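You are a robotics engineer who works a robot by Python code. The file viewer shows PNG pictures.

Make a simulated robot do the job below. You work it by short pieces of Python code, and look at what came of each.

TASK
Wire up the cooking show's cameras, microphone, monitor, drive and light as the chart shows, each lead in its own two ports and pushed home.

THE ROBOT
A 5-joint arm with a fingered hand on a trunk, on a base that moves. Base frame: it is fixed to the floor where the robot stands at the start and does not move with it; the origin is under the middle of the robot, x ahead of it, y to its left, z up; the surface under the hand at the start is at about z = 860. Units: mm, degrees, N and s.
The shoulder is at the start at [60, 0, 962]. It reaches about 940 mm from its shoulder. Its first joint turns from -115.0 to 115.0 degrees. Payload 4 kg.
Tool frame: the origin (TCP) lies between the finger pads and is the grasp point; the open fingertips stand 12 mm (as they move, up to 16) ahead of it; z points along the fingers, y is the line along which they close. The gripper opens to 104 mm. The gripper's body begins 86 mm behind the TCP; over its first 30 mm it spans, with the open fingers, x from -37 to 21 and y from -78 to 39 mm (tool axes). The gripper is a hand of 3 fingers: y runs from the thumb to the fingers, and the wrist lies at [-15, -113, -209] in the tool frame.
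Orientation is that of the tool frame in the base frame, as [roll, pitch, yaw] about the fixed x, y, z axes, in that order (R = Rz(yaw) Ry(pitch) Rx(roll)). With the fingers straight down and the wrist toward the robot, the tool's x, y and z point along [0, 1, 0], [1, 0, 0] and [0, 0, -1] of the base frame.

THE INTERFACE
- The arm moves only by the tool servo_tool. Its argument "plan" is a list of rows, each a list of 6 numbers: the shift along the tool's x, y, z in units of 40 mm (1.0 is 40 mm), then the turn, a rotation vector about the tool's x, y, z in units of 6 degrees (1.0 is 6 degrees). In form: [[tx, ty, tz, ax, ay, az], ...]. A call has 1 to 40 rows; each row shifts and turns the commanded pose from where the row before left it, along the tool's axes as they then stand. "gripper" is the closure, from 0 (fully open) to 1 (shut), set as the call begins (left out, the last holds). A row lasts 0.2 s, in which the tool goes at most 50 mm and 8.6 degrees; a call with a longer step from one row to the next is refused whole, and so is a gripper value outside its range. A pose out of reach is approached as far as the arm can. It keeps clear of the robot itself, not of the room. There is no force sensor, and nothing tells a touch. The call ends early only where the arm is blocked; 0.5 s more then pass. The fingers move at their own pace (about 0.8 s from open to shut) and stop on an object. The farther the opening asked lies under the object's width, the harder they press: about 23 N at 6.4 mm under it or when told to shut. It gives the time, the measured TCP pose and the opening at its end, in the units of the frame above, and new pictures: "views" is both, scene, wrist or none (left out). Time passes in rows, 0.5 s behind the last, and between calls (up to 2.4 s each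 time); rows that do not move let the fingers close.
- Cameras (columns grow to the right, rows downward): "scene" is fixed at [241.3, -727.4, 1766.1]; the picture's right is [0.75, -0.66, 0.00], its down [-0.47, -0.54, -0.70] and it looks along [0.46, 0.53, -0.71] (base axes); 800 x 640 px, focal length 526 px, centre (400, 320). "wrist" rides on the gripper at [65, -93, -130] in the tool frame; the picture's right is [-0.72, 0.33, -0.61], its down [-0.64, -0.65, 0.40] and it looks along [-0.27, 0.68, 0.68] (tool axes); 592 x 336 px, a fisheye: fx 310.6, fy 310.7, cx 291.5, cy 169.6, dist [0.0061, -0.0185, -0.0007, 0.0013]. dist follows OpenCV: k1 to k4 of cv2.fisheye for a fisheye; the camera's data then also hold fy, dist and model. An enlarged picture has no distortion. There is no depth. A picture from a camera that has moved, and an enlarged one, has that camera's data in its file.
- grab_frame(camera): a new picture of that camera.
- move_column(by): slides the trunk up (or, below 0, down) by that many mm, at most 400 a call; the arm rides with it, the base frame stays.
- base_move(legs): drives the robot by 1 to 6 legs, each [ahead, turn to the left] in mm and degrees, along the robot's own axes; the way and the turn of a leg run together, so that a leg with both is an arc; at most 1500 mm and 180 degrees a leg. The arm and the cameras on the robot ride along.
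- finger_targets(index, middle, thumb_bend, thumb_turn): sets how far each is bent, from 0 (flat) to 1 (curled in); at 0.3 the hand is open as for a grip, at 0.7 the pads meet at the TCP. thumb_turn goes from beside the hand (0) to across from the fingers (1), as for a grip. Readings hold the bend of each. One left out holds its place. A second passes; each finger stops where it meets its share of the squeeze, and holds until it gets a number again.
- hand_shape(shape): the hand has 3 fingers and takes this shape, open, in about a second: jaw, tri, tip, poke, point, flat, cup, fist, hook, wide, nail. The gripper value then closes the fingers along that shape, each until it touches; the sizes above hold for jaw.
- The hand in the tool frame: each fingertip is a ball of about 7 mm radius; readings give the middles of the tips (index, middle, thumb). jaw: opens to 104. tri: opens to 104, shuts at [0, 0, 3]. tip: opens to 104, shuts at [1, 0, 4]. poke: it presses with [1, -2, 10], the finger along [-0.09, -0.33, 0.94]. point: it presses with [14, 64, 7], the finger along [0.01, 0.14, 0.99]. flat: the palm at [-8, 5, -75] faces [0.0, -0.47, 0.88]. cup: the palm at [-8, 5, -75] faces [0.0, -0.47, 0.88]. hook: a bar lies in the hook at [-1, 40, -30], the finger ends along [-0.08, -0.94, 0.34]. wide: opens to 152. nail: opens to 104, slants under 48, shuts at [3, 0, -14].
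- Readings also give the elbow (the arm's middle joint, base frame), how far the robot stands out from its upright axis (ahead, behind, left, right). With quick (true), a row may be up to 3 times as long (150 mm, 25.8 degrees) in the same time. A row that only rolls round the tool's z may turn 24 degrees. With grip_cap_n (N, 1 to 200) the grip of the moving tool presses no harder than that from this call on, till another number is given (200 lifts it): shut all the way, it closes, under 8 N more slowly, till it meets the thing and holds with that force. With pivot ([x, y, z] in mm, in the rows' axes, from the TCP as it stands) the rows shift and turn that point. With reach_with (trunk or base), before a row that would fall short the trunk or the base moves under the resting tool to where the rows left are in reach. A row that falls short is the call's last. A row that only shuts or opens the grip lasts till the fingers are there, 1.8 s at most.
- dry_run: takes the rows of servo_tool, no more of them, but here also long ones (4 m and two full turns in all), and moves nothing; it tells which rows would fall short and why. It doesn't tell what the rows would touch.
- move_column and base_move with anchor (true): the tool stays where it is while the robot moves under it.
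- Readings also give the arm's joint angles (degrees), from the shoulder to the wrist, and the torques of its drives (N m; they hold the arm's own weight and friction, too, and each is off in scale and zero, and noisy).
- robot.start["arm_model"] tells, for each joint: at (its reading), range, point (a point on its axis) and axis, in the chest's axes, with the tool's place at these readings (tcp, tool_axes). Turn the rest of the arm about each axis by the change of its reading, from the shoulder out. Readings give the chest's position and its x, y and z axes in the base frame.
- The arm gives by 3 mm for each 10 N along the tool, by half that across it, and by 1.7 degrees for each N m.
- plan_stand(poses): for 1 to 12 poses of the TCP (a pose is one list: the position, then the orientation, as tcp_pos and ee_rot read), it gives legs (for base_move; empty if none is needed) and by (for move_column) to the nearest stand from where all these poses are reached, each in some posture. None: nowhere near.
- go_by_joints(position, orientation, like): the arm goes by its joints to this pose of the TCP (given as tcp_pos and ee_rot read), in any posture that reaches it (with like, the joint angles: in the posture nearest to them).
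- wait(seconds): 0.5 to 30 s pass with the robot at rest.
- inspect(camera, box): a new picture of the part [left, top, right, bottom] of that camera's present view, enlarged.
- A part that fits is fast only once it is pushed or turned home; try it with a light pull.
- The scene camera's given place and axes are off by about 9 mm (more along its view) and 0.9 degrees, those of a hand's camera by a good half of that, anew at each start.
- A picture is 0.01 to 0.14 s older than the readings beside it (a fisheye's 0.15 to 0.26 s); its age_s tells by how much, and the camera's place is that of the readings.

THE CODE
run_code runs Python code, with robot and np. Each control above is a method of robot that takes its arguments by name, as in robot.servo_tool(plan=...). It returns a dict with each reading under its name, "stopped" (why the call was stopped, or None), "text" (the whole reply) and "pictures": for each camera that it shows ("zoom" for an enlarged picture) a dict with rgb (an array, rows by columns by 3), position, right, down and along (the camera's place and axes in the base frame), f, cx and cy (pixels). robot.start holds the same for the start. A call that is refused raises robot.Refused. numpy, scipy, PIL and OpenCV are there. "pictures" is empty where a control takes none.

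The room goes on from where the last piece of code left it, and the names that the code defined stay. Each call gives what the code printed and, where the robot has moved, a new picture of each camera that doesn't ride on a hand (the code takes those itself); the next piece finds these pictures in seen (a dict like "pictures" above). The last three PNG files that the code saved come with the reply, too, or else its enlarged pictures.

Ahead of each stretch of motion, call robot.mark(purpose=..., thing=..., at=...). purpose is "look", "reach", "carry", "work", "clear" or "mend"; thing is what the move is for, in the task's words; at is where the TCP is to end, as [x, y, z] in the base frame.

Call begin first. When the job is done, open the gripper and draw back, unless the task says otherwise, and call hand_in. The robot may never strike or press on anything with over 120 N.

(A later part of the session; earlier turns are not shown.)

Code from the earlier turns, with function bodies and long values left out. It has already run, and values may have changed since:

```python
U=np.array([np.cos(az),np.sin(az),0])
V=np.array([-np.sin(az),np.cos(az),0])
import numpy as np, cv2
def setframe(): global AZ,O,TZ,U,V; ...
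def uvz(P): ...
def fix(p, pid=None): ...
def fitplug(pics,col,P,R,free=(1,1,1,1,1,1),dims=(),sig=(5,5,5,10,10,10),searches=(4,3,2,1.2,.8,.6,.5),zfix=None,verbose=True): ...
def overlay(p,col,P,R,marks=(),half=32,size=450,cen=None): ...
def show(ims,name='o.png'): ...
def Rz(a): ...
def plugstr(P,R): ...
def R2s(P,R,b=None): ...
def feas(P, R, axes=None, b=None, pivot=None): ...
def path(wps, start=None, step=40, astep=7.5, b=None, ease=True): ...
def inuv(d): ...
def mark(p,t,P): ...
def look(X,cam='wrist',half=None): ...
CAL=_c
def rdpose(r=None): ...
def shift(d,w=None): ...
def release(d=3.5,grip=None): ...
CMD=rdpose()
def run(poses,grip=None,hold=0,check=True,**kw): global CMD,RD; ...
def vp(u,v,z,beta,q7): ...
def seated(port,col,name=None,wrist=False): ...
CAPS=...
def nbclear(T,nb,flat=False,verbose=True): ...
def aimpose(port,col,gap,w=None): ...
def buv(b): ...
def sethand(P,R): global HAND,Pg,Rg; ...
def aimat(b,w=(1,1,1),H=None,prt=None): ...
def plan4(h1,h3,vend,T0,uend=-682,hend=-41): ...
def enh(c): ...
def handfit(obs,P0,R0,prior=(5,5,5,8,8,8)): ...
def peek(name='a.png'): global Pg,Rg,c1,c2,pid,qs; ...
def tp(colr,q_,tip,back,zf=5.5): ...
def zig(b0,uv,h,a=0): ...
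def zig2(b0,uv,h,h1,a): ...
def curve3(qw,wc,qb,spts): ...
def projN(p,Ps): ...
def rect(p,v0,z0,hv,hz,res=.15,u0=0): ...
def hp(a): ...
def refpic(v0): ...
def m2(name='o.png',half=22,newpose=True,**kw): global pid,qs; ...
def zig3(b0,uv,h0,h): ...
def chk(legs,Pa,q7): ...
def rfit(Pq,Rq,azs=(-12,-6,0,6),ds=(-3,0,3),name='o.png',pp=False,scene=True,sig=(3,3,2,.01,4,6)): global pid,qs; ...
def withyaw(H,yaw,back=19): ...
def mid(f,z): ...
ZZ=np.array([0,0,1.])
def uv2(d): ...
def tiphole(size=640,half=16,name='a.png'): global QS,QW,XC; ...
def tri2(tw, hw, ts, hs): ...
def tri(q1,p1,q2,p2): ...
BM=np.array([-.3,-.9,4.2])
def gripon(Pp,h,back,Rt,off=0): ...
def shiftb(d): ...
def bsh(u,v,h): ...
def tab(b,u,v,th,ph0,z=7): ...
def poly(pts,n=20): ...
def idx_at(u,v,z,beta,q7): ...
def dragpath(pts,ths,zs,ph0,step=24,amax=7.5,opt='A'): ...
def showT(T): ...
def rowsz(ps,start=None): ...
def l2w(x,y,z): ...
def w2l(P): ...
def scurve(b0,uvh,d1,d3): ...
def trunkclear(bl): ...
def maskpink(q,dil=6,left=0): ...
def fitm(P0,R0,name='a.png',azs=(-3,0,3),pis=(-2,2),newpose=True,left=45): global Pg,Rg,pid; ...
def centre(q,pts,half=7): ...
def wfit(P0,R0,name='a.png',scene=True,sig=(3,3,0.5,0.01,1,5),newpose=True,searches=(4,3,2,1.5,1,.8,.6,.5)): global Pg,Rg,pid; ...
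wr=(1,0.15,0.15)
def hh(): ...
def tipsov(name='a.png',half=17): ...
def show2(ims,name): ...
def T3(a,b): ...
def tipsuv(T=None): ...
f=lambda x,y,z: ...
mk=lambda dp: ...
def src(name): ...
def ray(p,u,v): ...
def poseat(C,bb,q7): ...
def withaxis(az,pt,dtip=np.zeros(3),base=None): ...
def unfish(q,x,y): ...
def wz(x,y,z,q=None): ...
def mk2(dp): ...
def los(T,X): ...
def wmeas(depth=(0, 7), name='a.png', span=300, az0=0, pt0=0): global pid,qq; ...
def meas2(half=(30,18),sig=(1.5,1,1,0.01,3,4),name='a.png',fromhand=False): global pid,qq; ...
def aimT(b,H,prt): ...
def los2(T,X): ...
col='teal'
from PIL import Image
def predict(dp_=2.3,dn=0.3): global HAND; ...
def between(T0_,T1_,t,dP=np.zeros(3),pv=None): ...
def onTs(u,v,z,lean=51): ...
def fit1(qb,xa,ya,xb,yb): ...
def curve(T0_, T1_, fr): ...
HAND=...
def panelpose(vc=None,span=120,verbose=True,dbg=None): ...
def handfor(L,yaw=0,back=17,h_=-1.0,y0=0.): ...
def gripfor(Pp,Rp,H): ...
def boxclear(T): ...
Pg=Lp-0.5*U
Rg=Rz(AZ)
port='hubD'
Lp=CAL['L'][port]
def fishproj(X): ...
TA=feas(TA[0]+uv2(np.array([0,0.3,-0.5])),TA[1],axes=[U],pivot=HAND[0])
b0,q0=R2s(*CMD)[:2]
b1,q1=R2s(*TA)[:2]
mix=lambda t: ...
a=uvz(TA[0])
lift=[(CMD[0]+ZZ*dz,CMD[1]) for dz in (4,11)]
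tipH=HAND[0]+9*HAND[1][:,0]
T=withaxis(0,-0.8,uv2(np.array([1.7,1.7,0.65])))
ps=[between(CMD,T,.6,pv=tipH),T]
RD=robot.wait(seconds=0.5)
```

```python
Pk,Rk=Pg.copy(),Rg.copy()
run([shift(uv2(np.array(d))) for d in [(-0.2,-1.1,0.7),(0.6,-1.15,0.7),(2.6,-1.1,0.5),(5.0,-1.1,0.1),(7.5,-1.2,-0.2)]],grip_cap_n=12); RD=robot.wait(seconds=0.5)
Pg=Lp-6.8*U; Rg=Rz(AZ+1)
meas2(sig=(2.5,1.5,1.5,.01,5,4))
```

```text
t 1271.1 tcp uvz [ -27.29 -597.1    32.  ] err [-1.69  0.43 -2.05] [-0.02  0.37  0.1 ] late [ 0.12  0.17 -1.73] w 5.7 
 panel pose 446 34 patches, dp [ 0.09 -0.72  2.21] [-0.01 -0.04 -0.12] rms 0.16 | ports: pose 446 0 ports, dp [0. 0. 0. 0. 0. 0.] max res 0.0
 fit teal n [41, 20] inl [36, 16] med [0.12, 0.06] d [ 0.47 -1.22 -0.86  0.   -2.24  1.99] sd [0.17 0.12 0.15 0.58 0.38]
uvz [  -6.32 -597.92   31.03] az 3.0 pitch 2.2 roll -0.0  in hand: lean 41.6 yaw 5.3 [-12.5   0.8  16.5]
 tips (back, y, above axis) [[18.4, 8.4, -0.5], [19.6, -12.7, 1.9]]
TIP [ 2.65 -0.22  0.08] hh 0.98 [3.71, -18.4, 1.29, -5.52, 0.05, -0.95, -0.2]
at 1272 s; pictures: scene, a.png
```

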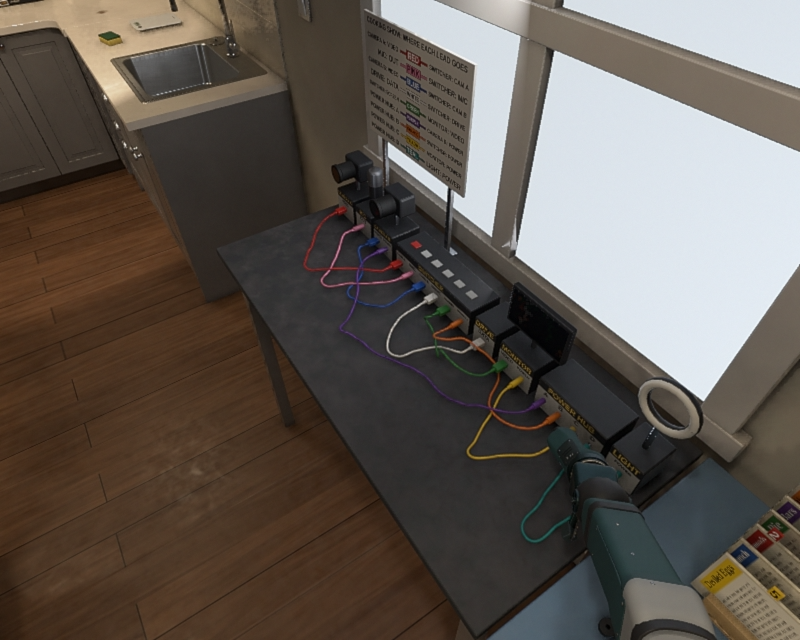

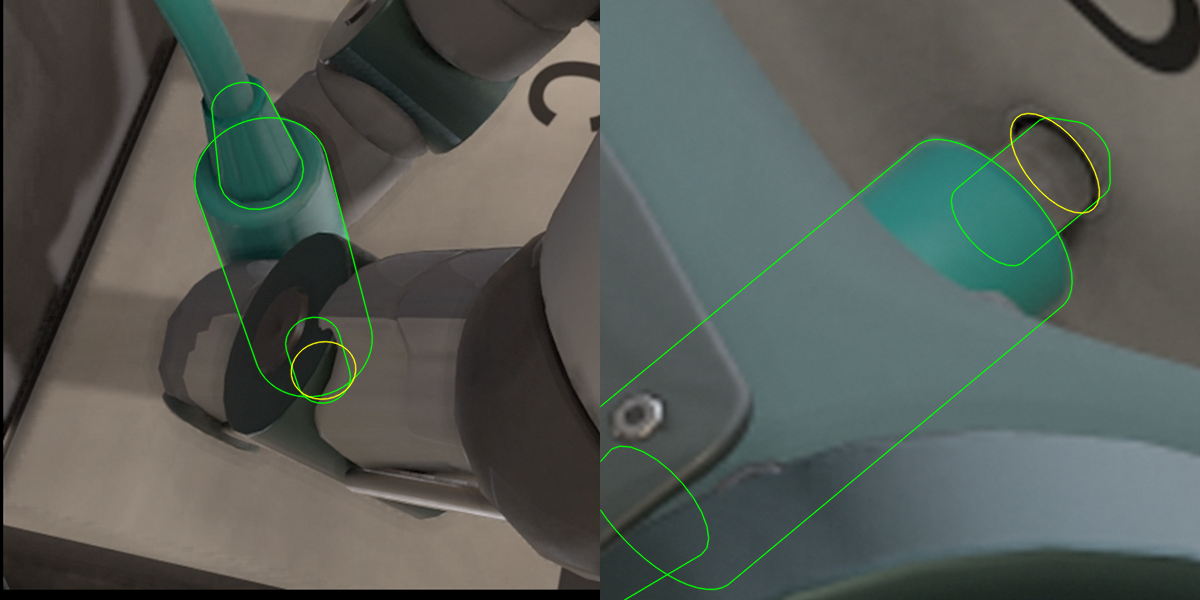

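```python
Pk,Rk=Pg.copy(),Rg.copy()
run([shift(uv2(np.array(d))) for d in [(1.2,0.7,0.6),(3.2,0.7,0.7),(5.2,0.4,0.7)]],grip_cap_n=14); RD=robot.wait(seconds=0.5)
Pg=Lp-4.8*U; Rg=Rz(AZ+1)
meas2(sig=(2.5,1.5,1.5,.01,5,4))
```

```text
t 1272.4 tcp uvz [ -24.39 -595.37   33.16] err [-3.99  1.74 -1.6 ] [0.39 0.03 0.2 ] late [-0.4   2.41 -1.58] w 5.4 
 panel pose 447 4 patches, dp [ 2.74 -0.84  1.45] [-0.15  0.03 -0.22] rms 0.55 | ports: pose 447 0 ports, dp [0. 0. 0. 0. 0. 0.] max res 0.0
 panel pose 448 9 patches, dp [ 0.64 -1.59  1.66] [-0.16  0.02 -0.09] rms 0.64 | ports: pose 448 0 ports, dp [0. 0. 0. 0. 0. 0.] max res 0.0
 panel pose 449 24 patches, dp [ 0.78 -1.6   1.58] [-0.14 -0.02 -0.02] rms 0.20 | ports: pose 449 0 ports, dp [0. 0. 0. 0. 0. 0.] max res 0.0
 fit teal n [40, 18] inl [34, 16] med [0.12, 0.05] d [ 0.38 -0.7  -0.51  0.   -1.4   1.21] sd [0.19 0.13 0.17 0.64 0.4 ]
uvz [  -4.41 -597.61   31.16] az 2.2 pitch 1.4 roll -0.0  in hand: lean 42.7 yaw 4.3 [-11.3  -0.   15.8]
 tips (back, y, above axis) [[16.0, 9.1, -0.4], [18.1, -12.1, 1.1]]
TIP [ 4.57 -0.03  0.08] hh 1.00 [9.88, -19.23, 1.29, -6.65, 0.06, -1.41, -0.38]
at 1273 s; pictures: scene, a.png
```

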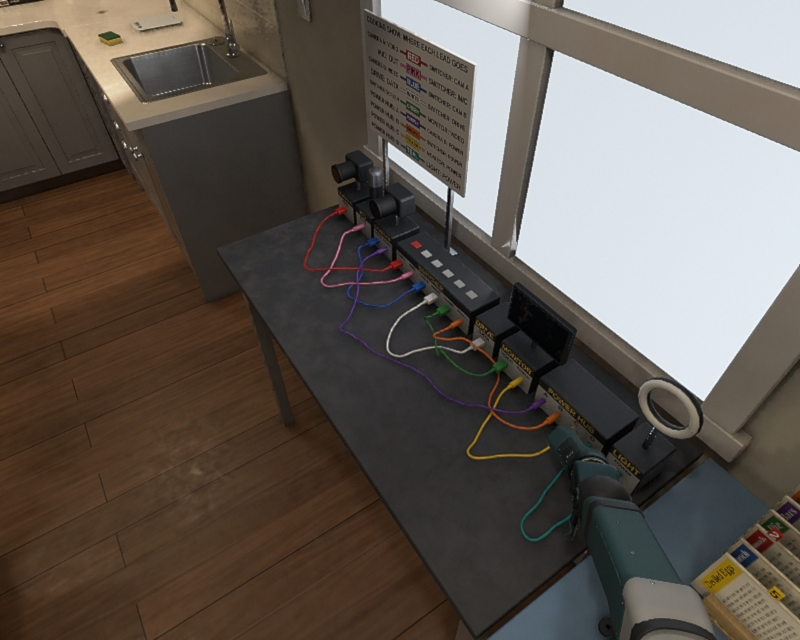

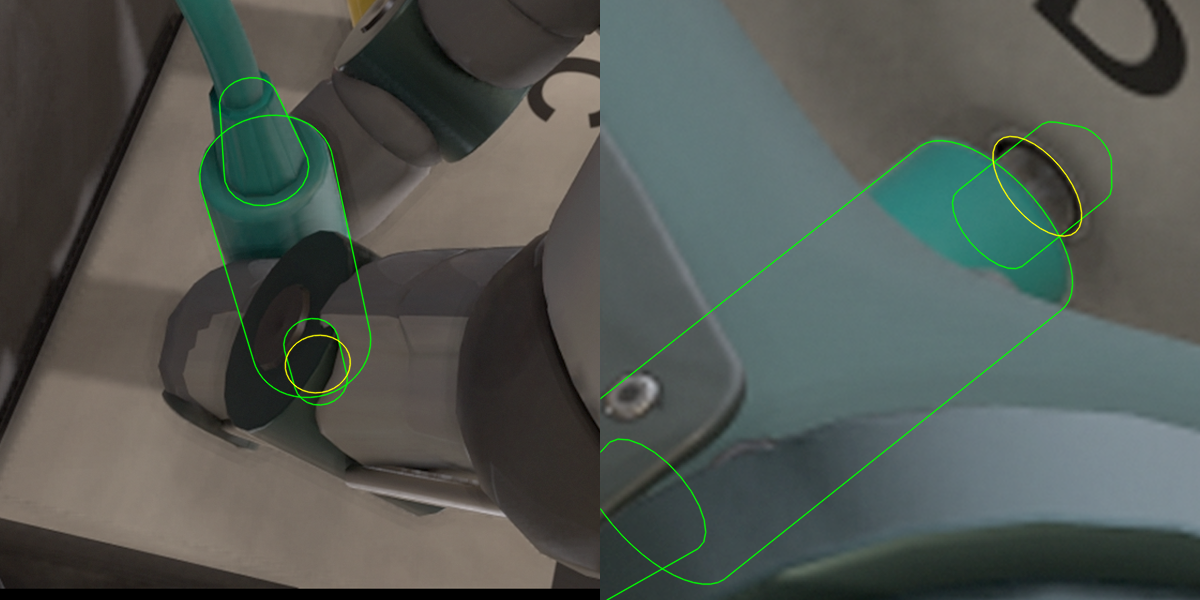

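```python
ps=[shift(uv2(np.array(d))) for d in [(1.5,0,-0.3),(4.2,-0.1,-0.6),(6.8,-0.3,-0.8),(8.6,-0.4,-0.9)]]
mark('work','teal lead, plug home in hub port D',ps[-1][0])
run(ps,grip_cap_n=19); RD=robot.wait(seconds=0.5)
Pg=Lp-0.5*U; Rg=Rz(AZ+1)
meas2(sig=(2.5,.5,.5,.01,2,2))
```

```text
t 1274.0 tcp uvz [ -19.8  -595.23   33.94] err [-8.    2.22  0.1 ] [-0.18  0.36  0.38] late [-0.87  1.28  0.6 ] w 5.3 
 panel pose 450 3 patches, dp [ 8.58  0.26 -0.15] [-0.04  0.01 -0.15] rms 0.43 | ports: pose 450 0 ports, dp [0. 0. 0. 0. 0. 0.] max res 0.0
 panel pose 451 3 patches, dp [9.53 1.44 0.19] [-0.15  0.02 -0.07] rms 0.26 | ports: pose 451 0 ports, dp [0. 0. 0. 0. 0. 0.] max res 0.0
 panel pose 452 9 patches, dp [ 0.99 -1.74  1.22] [-0.17  0.    0.01] rms 0.18 | ports: pose 452 0 ports, dp [0. 0. 0. 0. 0. 0.] max res 0.0
 fit teal n [39, 14] inl [35, 12] med [0.09, 0.04] d [ 0.28 -0.14  0.29  0.    0.1  -0.38] sd [0.18 0.12 0.15 0.58 0.43]
uvz [  -0.21 -597.47   31.56] az 0.6 pitch -0.1 roll -0.0  in hand: lean 43.7 yaw 2.4 [-11.1   0.   15.4]
 tips (back, y, above axis) [[15.9, 9.1, -0.9], [18.1, -10.6, 0.3]]
TIP [ 8.78 -0.13  0.25] hh 0.53 [13.91, -18.34, 1.26, -6.76, 0.07, -1.47, -0.46]
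at 1274 s; pictures: scene, a.png
```

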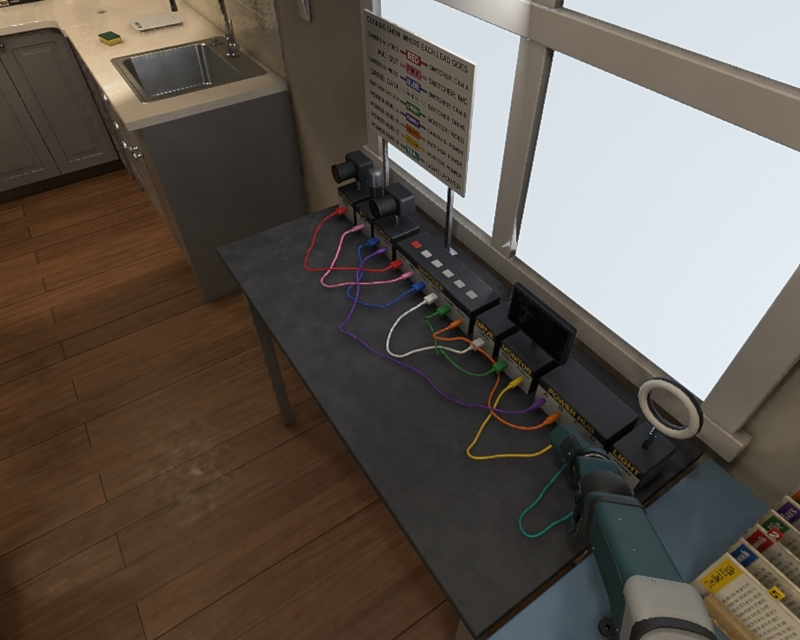

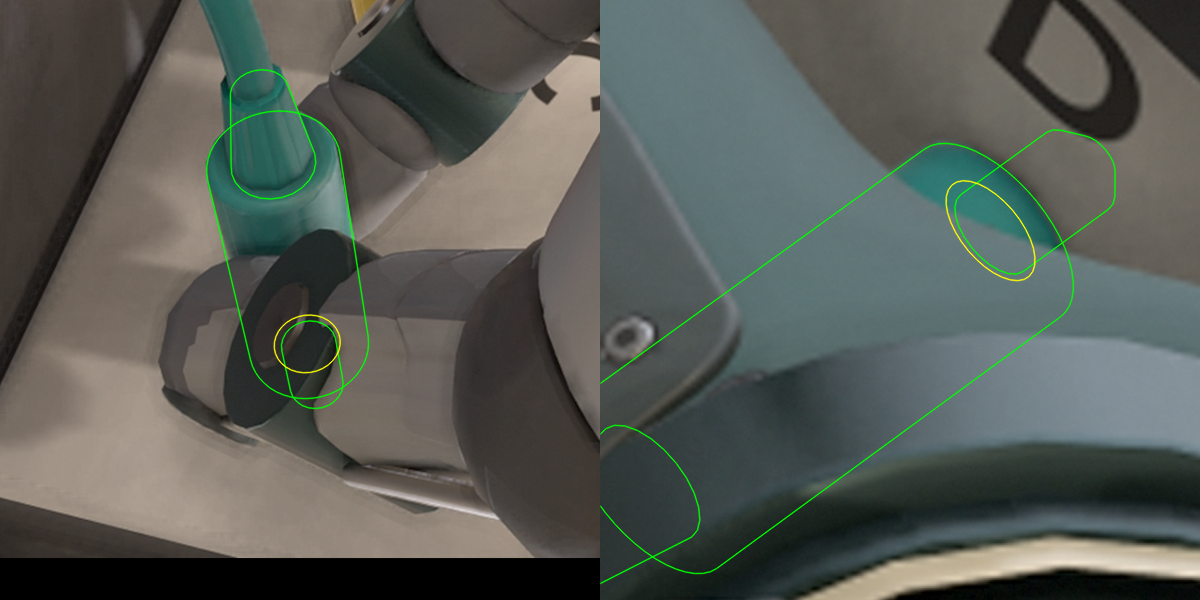

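```python
run([shift(uv2(np.array(d))) for d in [(-5,0.6,0.5),(-8.8,1.1,0.9),(-11.6,1.3,1.0)]],grip_cap_n=9); print(RD['joint torques'])
ims=seated(port,col)
release(2.5,grip=.78)
RD=robot.wait(seconds=0.5)
ims+=seated(port,col); show(ims,'a.png')
```

```text
t 1275.5 tcp uvz [ -22.9  -595.     32.88] err [ 0.5   1.23 -1.97] [ 0.37 -0.01 -0.16] late [-1.19  1.12 -1.05] w 5.2 
[-1.62, -17.23, 1.15, -4.54, 0.07, -0.38, -0.05]
hubD teal uvz [  -0.31 -597.4    31.24] az -0.1 pitch -0.2 roll -0.0
t 1276.4 tcp uvz [ -20.18 -595.86   33.53] err [ 0.71  0.36 -1.33] [ 0.12  0.24 -0.1 ] late [-0.71  1.04  0.39] w 23.4 
hubD teal uvz [  -0.39 -597.36   31.25] az -0.4 pitch -0.2 roll -0.0
at 1277 s; pictures: scene, a.png
```

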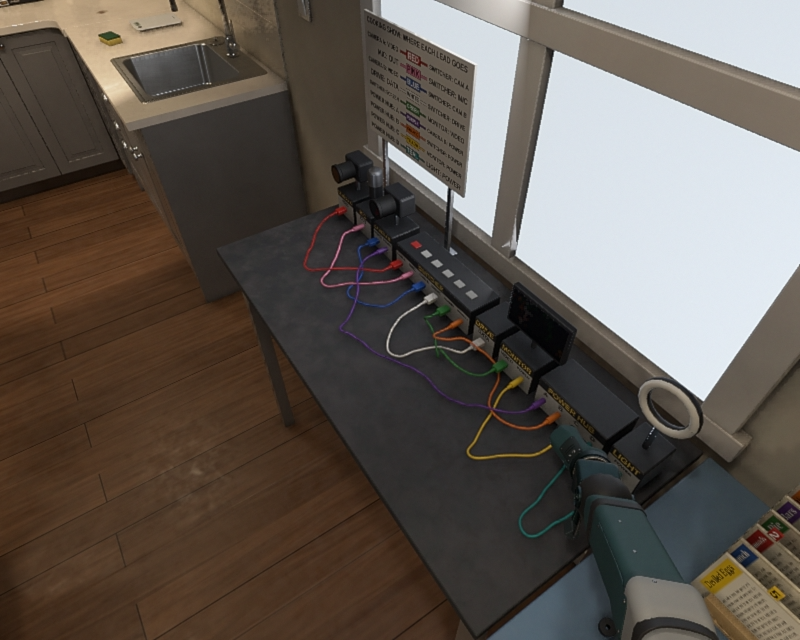

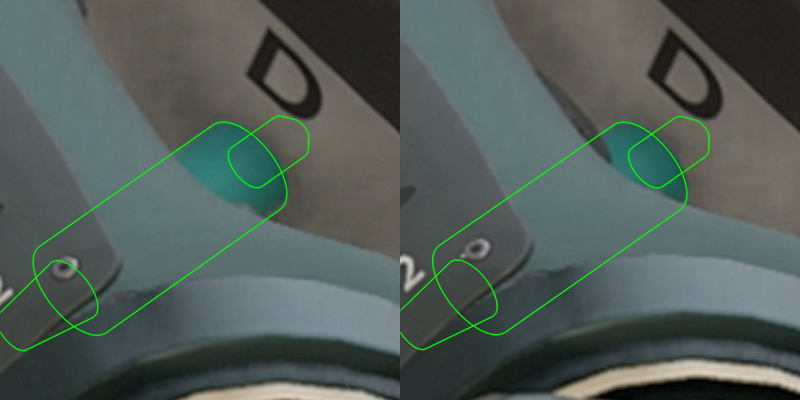

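```python
w0=feas(CMD[0]+uv2(np.array([-14,0,22])),CMD[1],axes=[U]); w1=onTs(-150,-640,120)
ps=path([w0,w1],step=34); print(rowsz(ps))
mark('clear','teal lead, plug in hub port D',w1[0])
run(ps[:2]); run(ps[2:],grip=0.55); RD=robot.wait(seconds=0.5)
CH=[('camA_video','red'),('sw_camA','red'),('mic_out','pink'),('sw_mic','pink'),('camB_video','blue'),('sw_camB','blue'),('drive_data','white'),('sw_drive','white'),('sw_screen','green'),('mon_video','green'),('hubA','purple'),('camB_power','purple'),('hubB','orange'),('sw_power','orange'),('hubC','yellow'),('mon_power','yellow'),('hubD','teal'),('light','teal')]
ims=[seated(p,c)[0] for p,c in CH]
for k in range(3): Image.fromarray(np.concatenate([np.concatenate(ims[6*k:6*k+3],1),np.concatenate(ims[6*k+3:6*k+6],1)],0)).save('s%d.png'%k)
```

```text
(array([0.9, 1.5, 2.6, 2.7, 2.7, 2.8, 0.8]), array([14.5, 28.2, 29. , 29. , 29. , 29. ,  8.7]))
t 1277.8 tcp uvz [ -48.55 -602.12   65.22] err [ 1.28 -0.4   0.29] [ 0.2  -0.1  -0.03] late [-0.4   1.1  -0.52] w 22.9 
t 1279.2 tcp uvz [-156.09 -641.89  120.77] err [-2.09 -1.8  -0.51] [-0.06  0.2   0.01] late [-1.71 -1.29 -1.06] w 45.7 
camA_video red uvz [ -0.13 328.46  31.21] az 1.7 pitch 1.7 roll -0.1
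sw_camA red uvz [ 0.15 38.76 31.33] az 0.4 pitch -0.5 roll 0.6
mic_out pink uvz [  0.16 228.52  31.36] az 0.3 pitch 0.8 roll -0.0
sw_mic pink uvz [ -0.04 -11.4   31.53] az -0.3 pitch 0.2 roll 0.0
camB_video blue uvz [ -0.75 150.7   31.43] az -1.5 pitch -1.7 roll -1.4
sw_camB blue uvz [ -0.19 -61.3   31.22] az 0.7 pitch 0.4 roll -1.1
drive_data white uvz [  -0.54 -286.53   31.22] az 1.0 pitch -0.3 roll -0.8
sw_drive white uvz [  -0.12 -111.35   31.2 ] az 3.3 pitch 1.3 roll -2.0
sw_screen green uvz [   0.09 -161.32   31.21] az -0.3 pitch -1.0 roll -1.1
mon_video green uvz [  -0.46 -361.7    31.24] az 0.0 pitch 0.2 roll 0.3
hubA purple uvz [   0.14 -476.84   31.14] az -0.4 pitch -1.7 roll -0.0
camB_power purple uvz [  0.04 106.73  31.29] az 0.2 pitch -0.6 roll 0.0
hubB orange uvz [   0.13 -516.86   31.27] az 0.3 pitch -0.7 roll 0.0
sw_power orange uvz [  -0.57 -211.41   31.39] az 0.6 pitch 0.5 roll -0.0
hubC yellow uvz [  -0.72 -557.18   31.35] az 1.0 pitch 1.0 roll -0.0
mon_power yellow uvz [  -0.24 -411.83   31.29] az 1.7 pitch 1.0 roll -0.0
hubD teal uvz [  -0.33 -597.13   31.24] az 1.8 pitch -0.2 roll 0.0
light teal uvz [  -0.24 -667.46   31.12] az 0.6 pitch -1.4 roll 0.0
at 1280 s; pictures: scene, s0.png, s1.png, s2.png
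```

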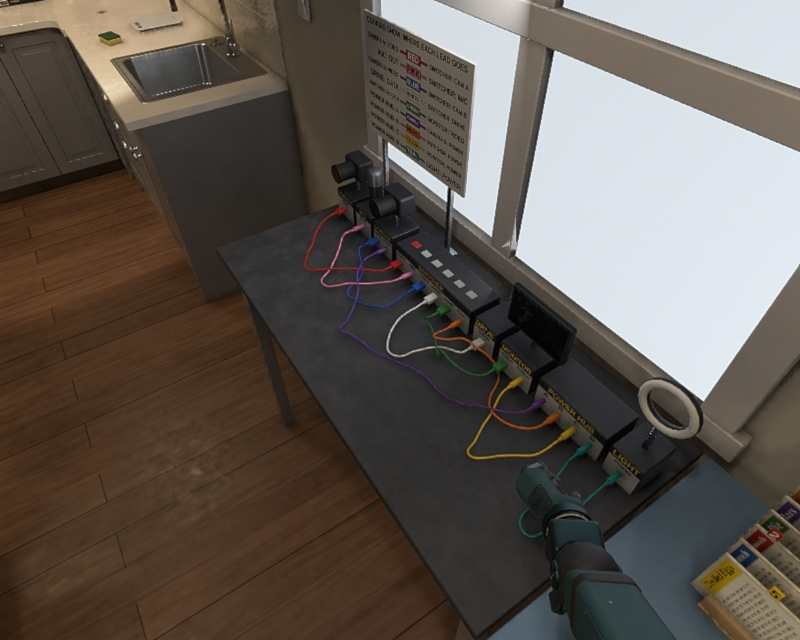

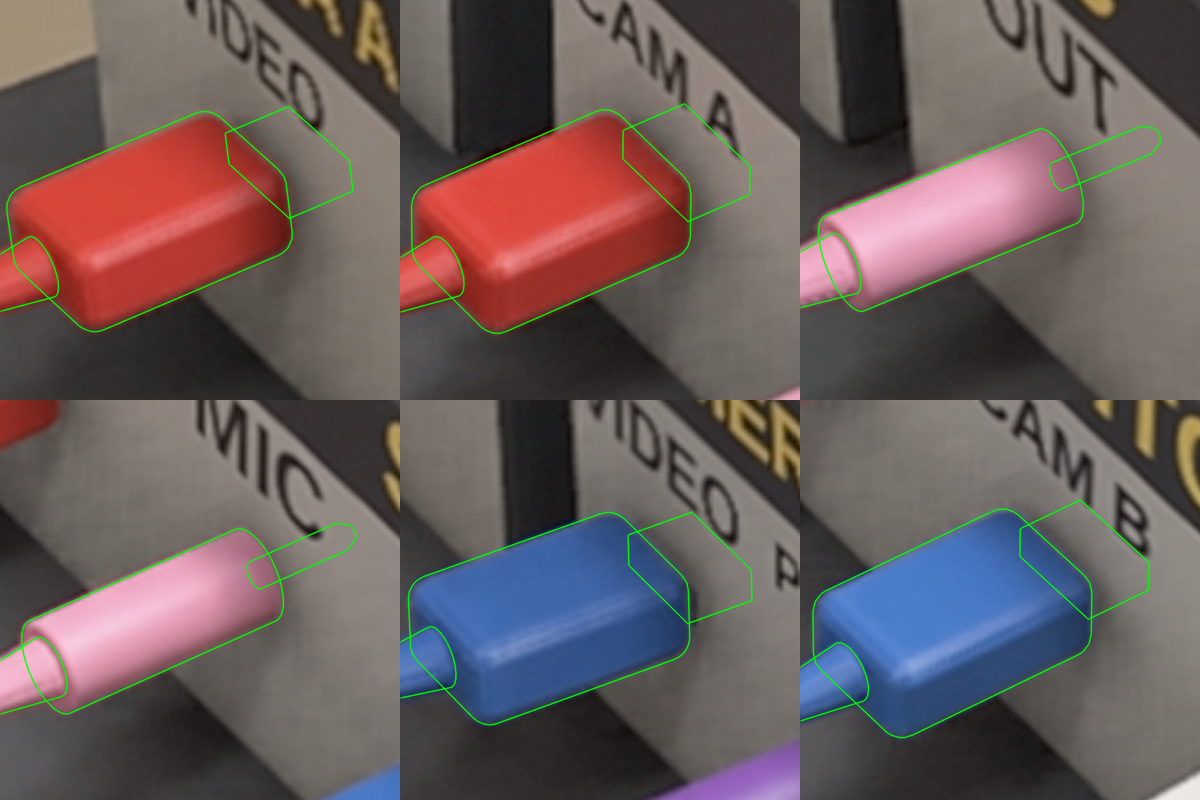

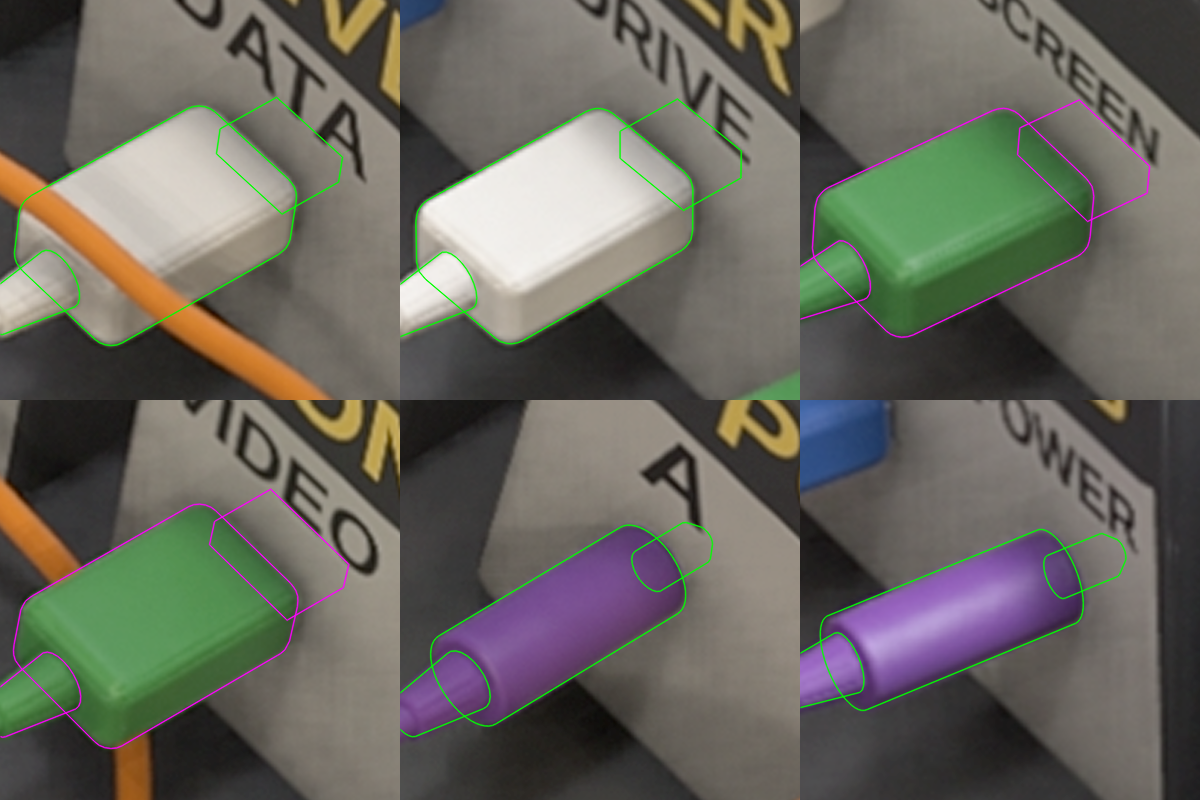

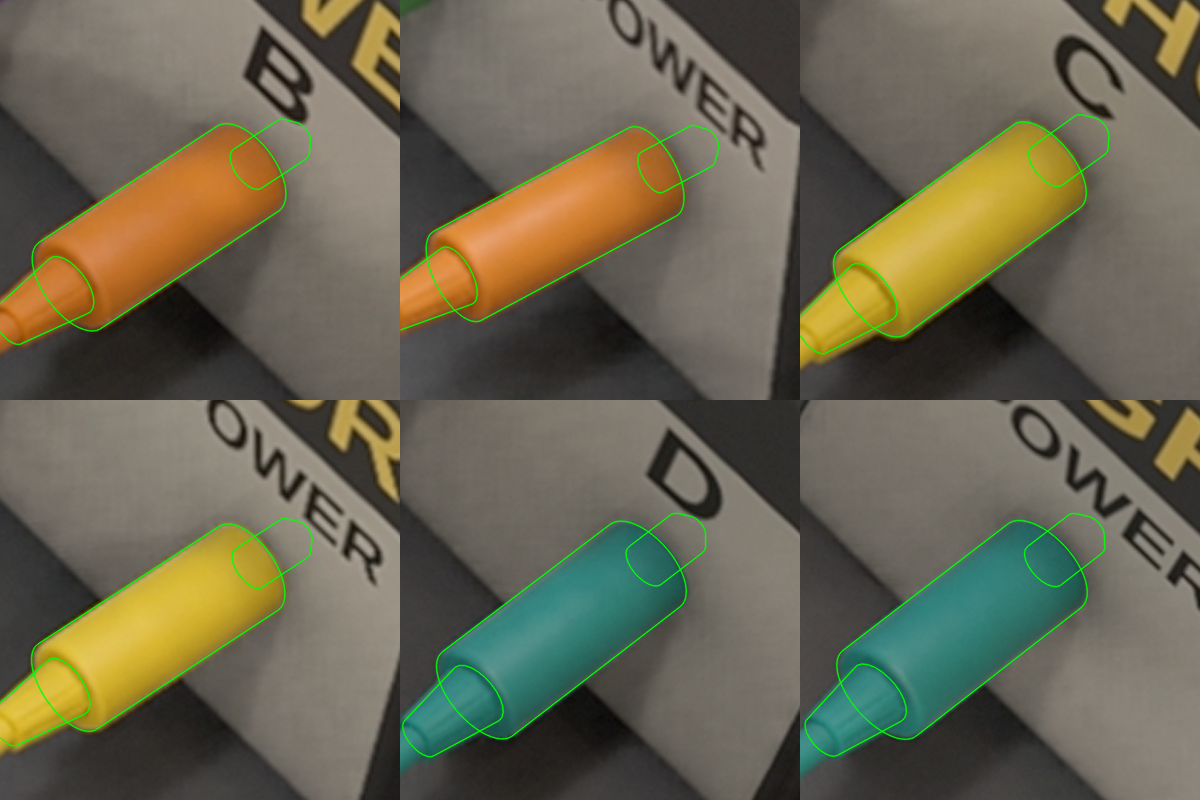

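```python
res={}
for p,c in CH:
    X=CAL['L'][p]; us=[]
    for half in (9,11,13):
        q=fix(look(X-15*U,'scene',half=half))
        Pq,Rq=fitplug([q],c,X.copy(),Rz(AZ),sig=(2,.3,.3,1.5,3,3),searches=(2,1.5,1,.8,.6,.5),through=X,verbose=False); us.append(float((Pq-X)@U))
    res[p]=us; print(p,c,np.round(us,2),'L u %.2f'%uvz(X)[0])
pid=panelpose(vc=-560,span=300)
ims=[]
for p,c in [('hubA','purple'),('hubB','orange'),('hubC','yellow'),('hubD','teal'),('light','teal'),('mon_power','yellow')]:
    X=CAL['L'][p]; w=look(X-12*U,half=30)
    if w is None: print(p,'not in view'); continue
    q=fix(w,pid); ims.append(overlay(q,c,X,Rz(AZ),size=400,half=24))
show(ims,'a.png')
```

```text
camA_video red [-0.07 -0.07 -0.07] L u 0.02
sw_camA red [0.23 0.23 0.22] L u 0.01
mic_out pink [0.06 0.07 0.07] L u -0.00
sw_mic pink [-0.06 -0.06 -0.06] L u -0.04
camB_video blue [-0.66 -0.66 -0.66] L u 0.00
sw_camB blue [-0.05 -0.04 -0.05] L u -0.02
drive_data white [-0.45 -0.45 -0.45] L u 0.04
sw_drive white [-0.18 -0.18 -0.18] L u 0.02
sw_screen green [0.19 0.18 0.17] L u 0.02
mon_video green [-0.29 -0.3  -0.29] L u -0.01
hubA purple [0.25 0.24 0.24] L u -0.02
camB_power purple [0.2  0.21 0.21] L u -0.01
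hubB orange [0.18 0.19 0.18] L u -0.03
sw_power orange [-0.48 -0.49 -0.48] L u -0.03
hubC yellow [-0.74 -0.73 -0.74] L u -0.03
mon_power yellow [-0.19 -0.19 -0.19] L u 0.05
hubD teal [-0.17 -0.16 -0.17] L u 0.01
light teal [-0.13 -0.12 -0.13] L u 0.02
 panel pose 453 58 patches, dp [ 1.78 -1.29  0.94] [ 0.01 -0.03 -0.05] rms 0.12 | ports: pose 453 0 ports, dp [0. 0. 0. 0. 0. 0.] max res 0.0
at 1280 s; pictures: none, as the robot has not moved
```

```python
port='hubC'; col='yellow'; Lp=CAL['L'][port]
def opencaps(e):
    out=[]
    for n,a,b_,r in CAPS0:
        a=np.array(a,float); b_=np.array(b_,float); s=1 if n[:3]=='idx' else -1 if n[:2]=='th' else 0
        for p in (a,b_): p[1]+=s*e*np.clip((p[2]+80)/84,0,1)
        out.append((n,tuple(a),tuple(b_),r))
    return out
CAPS0=list(CAPS); CAPS=opencaps(4.5)
for L in (44,50,56):
    for yw in (-6,-3,0,3):
        T=gripfor(Lp,Rz(AZ),handfor(L,yaw=yw,back=20,h_=0.3))
        cb,cd=nbclear(T,'hubB'),nbclear(T,'hubD')
        print(L,yw,np.round(R2s(*T)[:2],0),'B',[float(cb[k][0]) for k in('body','boot','cord')],'D',[float(cd[k][0]) for k in('body','boot','cord')],los2(T,Lp),'cam z',uvz(T[0]+T[1]@np.array([65,-93,-130.])).round(0))
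CAPS=CAPS0
```

```text
44 -6 [ 48. -65.] B [2.8, 4.1, 5.4] D [5.8, 8.5, 12.7] [28. 32.] cam z [-148. -655.   99.]
44 -3 [ 52. -61.] B [3.9, 6.1, 7.7] D [3.1, 5.7, 9.7] [34. 47.] cam z [-154. -654.   89.]
44 0 [ 57. -56.] B [5.7, 8.2, 10.6] D [0.5, 3.1, 6.5] [41. 62.] cam z [-159. -652.   79.]
44 3 [ 61. -51.] B [8.0, 10.7, 14.0] D [-1.8, 0.6, 3.3] [48. 78.] cam z [-164. -650.   69.]
50 -6 [ 56. -66.] B [4.4, 5.5, 6.8] D [2.1, 4.7, 8.7] [37. 65.] cam z [-153. -662.   76.]
50 -3 [ 61. -61.] B [5.9, 8.1, 9.7] D [-1.0, 1.6, 4.8] [44. 82.] cam z [-158. -659.   63.]
50 0 [ 67. -55.] B [8.4, 11.0, 13.4] D [-3.5, -1.3, 0.6] [ 52. 101.] cam z [-164. -655.   50.]
50 3 [ 74. -47.] B [12.0, 14.7, 18.1] D [-4.7, -5.0, -3.7] [ 60. 123.] cam z [-168. -650.   35.]
56 -6 [ 65. -67.] B [5.9, 7.2, 8.5] D [-1.8, 0.8, 3.6] [46. 99.] cam z [-156. -666.   50.]
56 -3 [ 72. -59.] B [8.5, 10.9, 12.5] D [-4.9, -3.3, -1.8] [ 54. 121.] cam z [-162. -660.   32.]
56 0 [ 82. -48.] B [13.7, 16.3, 19.1] D [-5.0, -8.0, -8.2] [ 64. 152.] cam z [-167. -650.    9.]
56 3 [ 84. -45.] B [14.5, 17.6, 20.7] D [-3.0, -6.2, -8.4] [ 58. 158.] cam z [-171. -642.    7.]
at 1280 s; pictures: none, as the robot has not moved
```

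```python
HG=handfor(44,yaw=-3.5,back=20.5,h_=0.2); TG=gripfor(Lp-0.5*U,Rz(AZ),HG); TG=feas(TG[0]+0.3*V,TG[1],axes=[U],pivot=BM)
g=uvz(TG[0]); bq=R2s(*TG)[:2]
ps=path([vp(g[0]-32,g[1]-3,g[2]+40,*bq),vp(g[0]-8,g[1],g[2]+14,*bq)],step=32)+[vp(g[0]-3,g[1],g[2]+5,*bq),TG]
print(rowsz(ps))
mark('mend','yellow lead, plug in hub port C',TG[0])
run(ps,grip=.84); RD=robot.wait(seconds=0.5); print(RD['fingertips'],RD['joint torques'])
Pg,Rg=Lp-0.6*U,Rz(AZ)
meas2(sig=(.5,.3,.3,.01,1.5,1.5))
```

```text
(array([1. , 2. , 2. , 2. , 1.9, 1. , 0.3, 0.3, 0.2]), array([14.7, 29.4, 29.4, 29.4, 29.3, 29.1,  8.8, 10.3,  5.8]))
t 1281.8 tcp uvz [ -22.74 -557.02   32.42] err [ 0.14 -0.33 -2.01] [-0.2   0.11  0.14] late [-1.19  0.35 -0.82] w 18.5 
[[1.4, 15.3, 3.5], [-8.8, -4.3, -47.0], [0.4, -15.8, 3.2]] [-0.51, -19.11, 1.18, -5.19, 0.08, -0.57, -0.08]
 panel pose 454 2 patches, dp [-11.13  -6.26   4.92] [ 0.09 -0.02  0.01] rms 1.55 | ports: pose 454 0 ports, dp [0. 0. 0. 0. 0. 0.] max res 0.0
 panel pose 455 3 patches, dp [-10.42  -6.18   4.37] [ 0.09 -0.01  0.03] rms 1.50 | ports: pose 455 0 ports, dp [0. 0. 0. 0. 0. 0.] max res 0.0
 panel pose 456 16 patches, dp [ 0.66 -1.49  1.22] [-0.02 -0.04  0.01] rms 0.11 | ports: pose 456 0 ports, dp [0. 0. 0. 0. 0. 0.] max res 0.0
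 fit yellow n [59, 2] inl [59, 2] med [0.03, 0.26] d [ 0.11 -0.23 -0.52  0.   -3.01  1.49] sd [0.3  0.2  0.11 0.64 0.97]
uvz [  -0.54 -556.96   31.56] az 1.5 pitch 3.0 roll -0.0  in hand: lean 40.8 yaw -2.4 [-14.1   0.4  16.6]
 tips (back, y, above axis) [[20.9, 14.9, -0.2], [19.0, -16.2, 0.7]]
TIP [8.47 0.39 0.74] hh 0.32 [-0.51, -19.11, 1.18, -5.19, 0.08, -0.57, -0.08]
at 1282 s; pictures: scene, a.png
```

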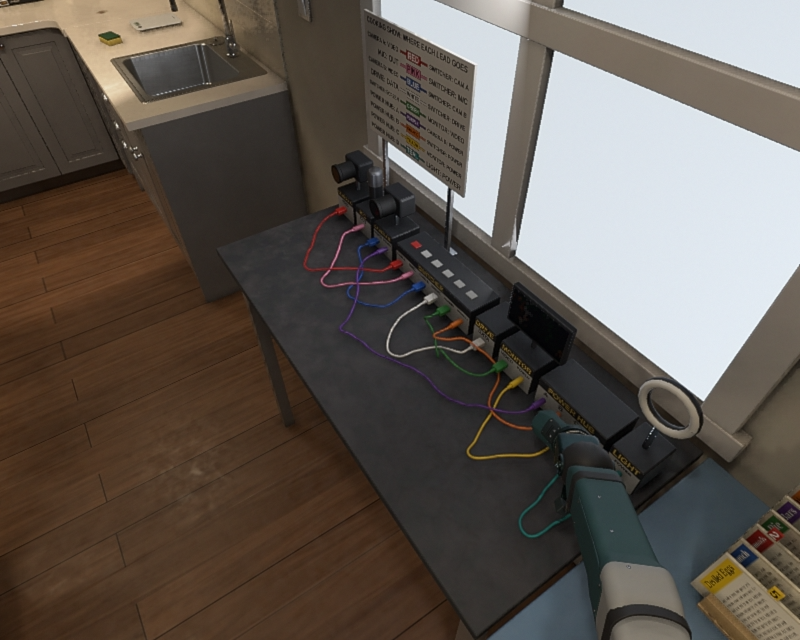

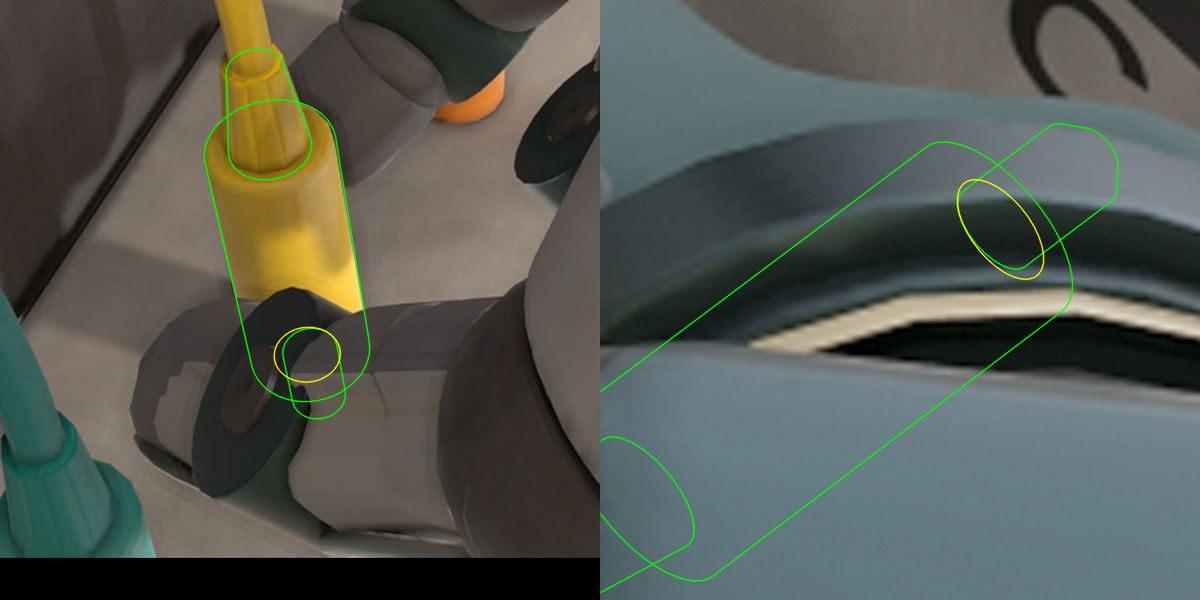

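```python
c0=shift(uv2(np.array([0,0.9,0])))
ps=[c0]*3+[shift(uv2(np.array(d))) for d in [(2.8,0.6,-0.3),(5.6,0.2,-0.6),(8.2,-0.1,-0.8)]]
mark('work','yellow lead, plug home in hub port C',ps[-1][0])
run(ps,grip=1.0,grip_cap_n=18); RD=robot.wait(seconds=0.5); print(RD['fingertips'],RD['joint torques'])
pid=panelpose(span=300,verbose=False)
qw=fix(look(Lp-22*U,half=50),pid)
P,R=fitplug([qw],col,Lp-0.3*U,Rz(AZ),sig=(1,.3,.3,.01,2,2),searches=(3,2,1.5,1,.8,.6,.5),through=Lp)[:2]; sethand(P,R); print(hh())
show([overlay(qw,col,P,R,half=30,size=600)],'a.png')
```

```text
t 1284.0 tcp uvz [ -18.63 -556.62   33.59] err [-3.95  0.14 -0.06] [ 0.08  0.21 -0.08] late [-1.9   0.53 -0.85] w 9.6 
[[1.2, 10.4, 2.2], [-9.1, -3.2, -57.4], [1.9, -10.4, 1.1]] [7.1, -19.55, 1.32, -6.9, 0.09, -1.4, -0.36]
 fit yellow n [44] inl [44] med [0.05] d [-0.23  0.14 -0.05  0.   -1.05 -0.04] sd [0.37 0.2  0.12 0.63 0.89]
uvz [  -0.56 -556.99   31.52] az -0.0 pitch 1.0 roll 0.0  in hand: lean 42.6 yaw -3.8 [-11.3  -1.1  13.4]
 tips (back, y, above axis) [[17.5, 11.5, -0.2], [17.4, -9.3, 0.1]]
-0.7532704222536467
at 1284 s; pictures: scene, a.png
```

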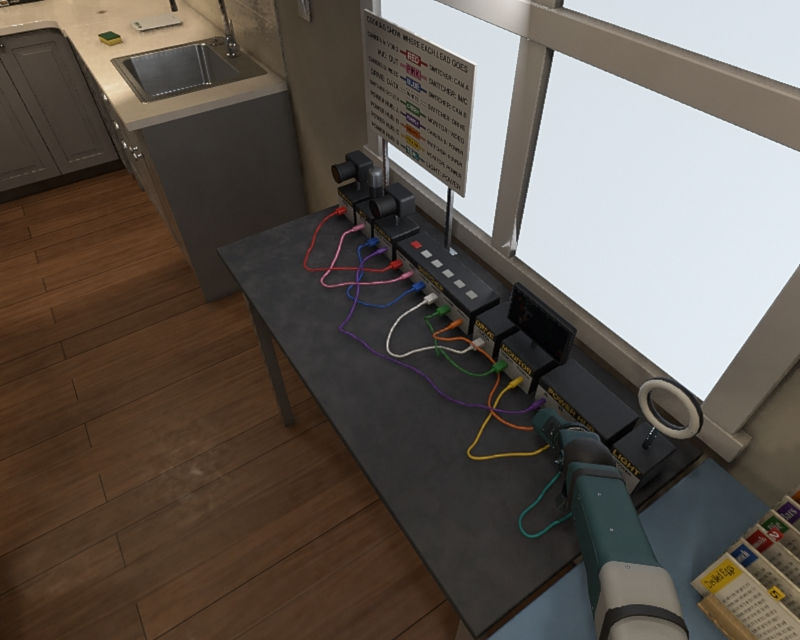

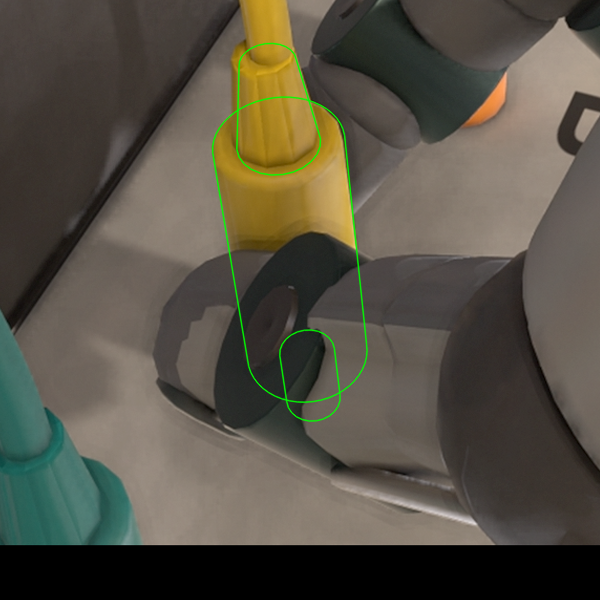

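```python
run([shift(uv2(np.array(d))) for d in [(2.2,-0.2,0),(4.2,-0.4,0)]]); print(RD['joint torques'])
e=inuv(rdpose()[0]-CMD[0]); print(e)
run([shift(uv2(np.array(d))) for d in [(-4,0.5,0.3),(-7,0.9,0.6),(e[0]-2.0,1.1,0.7)]],grip_cap_n=9); print(RD['joint torques'])
release(1.5,grip=.84)
w0=feas(CMD[0]+uv2(np.array([-12,0,22])),CMD[1],axes=[U]); w1=onTs(-170,-640,130)
ps=path([w0,w1],step=34)
run(ps[:2]); run(ps[2:],grip=0.3); RD=robot.wait(seconds=0.5)
for p,c in [('hubA','purple'),('hubB','orange'),('hubC','yellow'),('hubD','teal'),('light','teal'),('mon_power','yellow')]:
    X=CAL['L'][p]; q=fix(look(X-15*U,'scene',half=11))
    Pq,Rq=fitplug([q],c,X.copy(),Rz(AZ),sig=(2,.3,.3,1.5,3,3),searches=(2,1.5,1,.8,.6,.5),through=X,verbose=False); print(p,round(float((Pq-X)@U),2),plugstr(Pq,Rq))
```

```text
t 1285.3 tcp uvz [ -15.76 -555.38   32.9 ] err [-5.28  1.76 -0.75] [0.16 0.05 0.27] late [-0.84  0.38 -1.44] w 9.2 
[10.84, -19.79, 1.16, -6.72, 0.07, -1.61, -0.4]
[-5.28  1.76 -0.75]
t 1286.2 tcp uvz [ -17.81 -555.3    31.74] err [-0.06  0.77 -2.61] [-0.06  0.23  0.13] late [-0.52  0.82 -1.7 ] w 9.2 
[1.7, -19.9, 1.35, -5.71, 0.07, -0.98, -0.15]
t 1287.1 tcp uvz [ -17.06 -555.74   30.43] err [-0.8   0.34 -3.92] [-0.03 -0.05  0.  ] late [-2.02 -0.06 -2.91] w 16.4 
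t 1288.0 tcp uvz [ -45.17 -564.62   64.39] err [ 0.32  1.4  -0.82] [ 0.18 -0.08 -0.15] late [-1.27  0.24  0.25] w 18.8 
t 1289.6 tcp uvz [-175.38 -640.15  129.43] err [-1.37  0.05 -1.85] [ 0.17 -0.03 -0.11] late [-1.24 -1.14 -2.4 ] w 70.5 
hubA 0.24 uvz [   0.22 -476.79   31.02] az 0.3 pitch -2.6 roll 0.0
hubB 0.18 uvz [   0.15 -516.91   31.15] az 0.6 pitch -1.5 roll 0.0
hubC -0.27 uvz [  -0.3  -557.01   31.44] az -1.1 pitch 0.6 roll 0.0
hubD -0.17 uvz [  -0.16 -597.15   31.22] az 1.8 pitch -0.3 roll 0.0
light -0.13 uvz [  -0.11 -667.45   31.01] az 0.8 pitch -2.3 roll 0.0
mon_power -0.19 uvz [  -0.15 -411.88   31.26] az 2.1 pitch 1.0 roll -0.0
at 1290 s; pictures: scene, 8311_zoom.png, 8312_zoom.png, 8313_zoom.png
```

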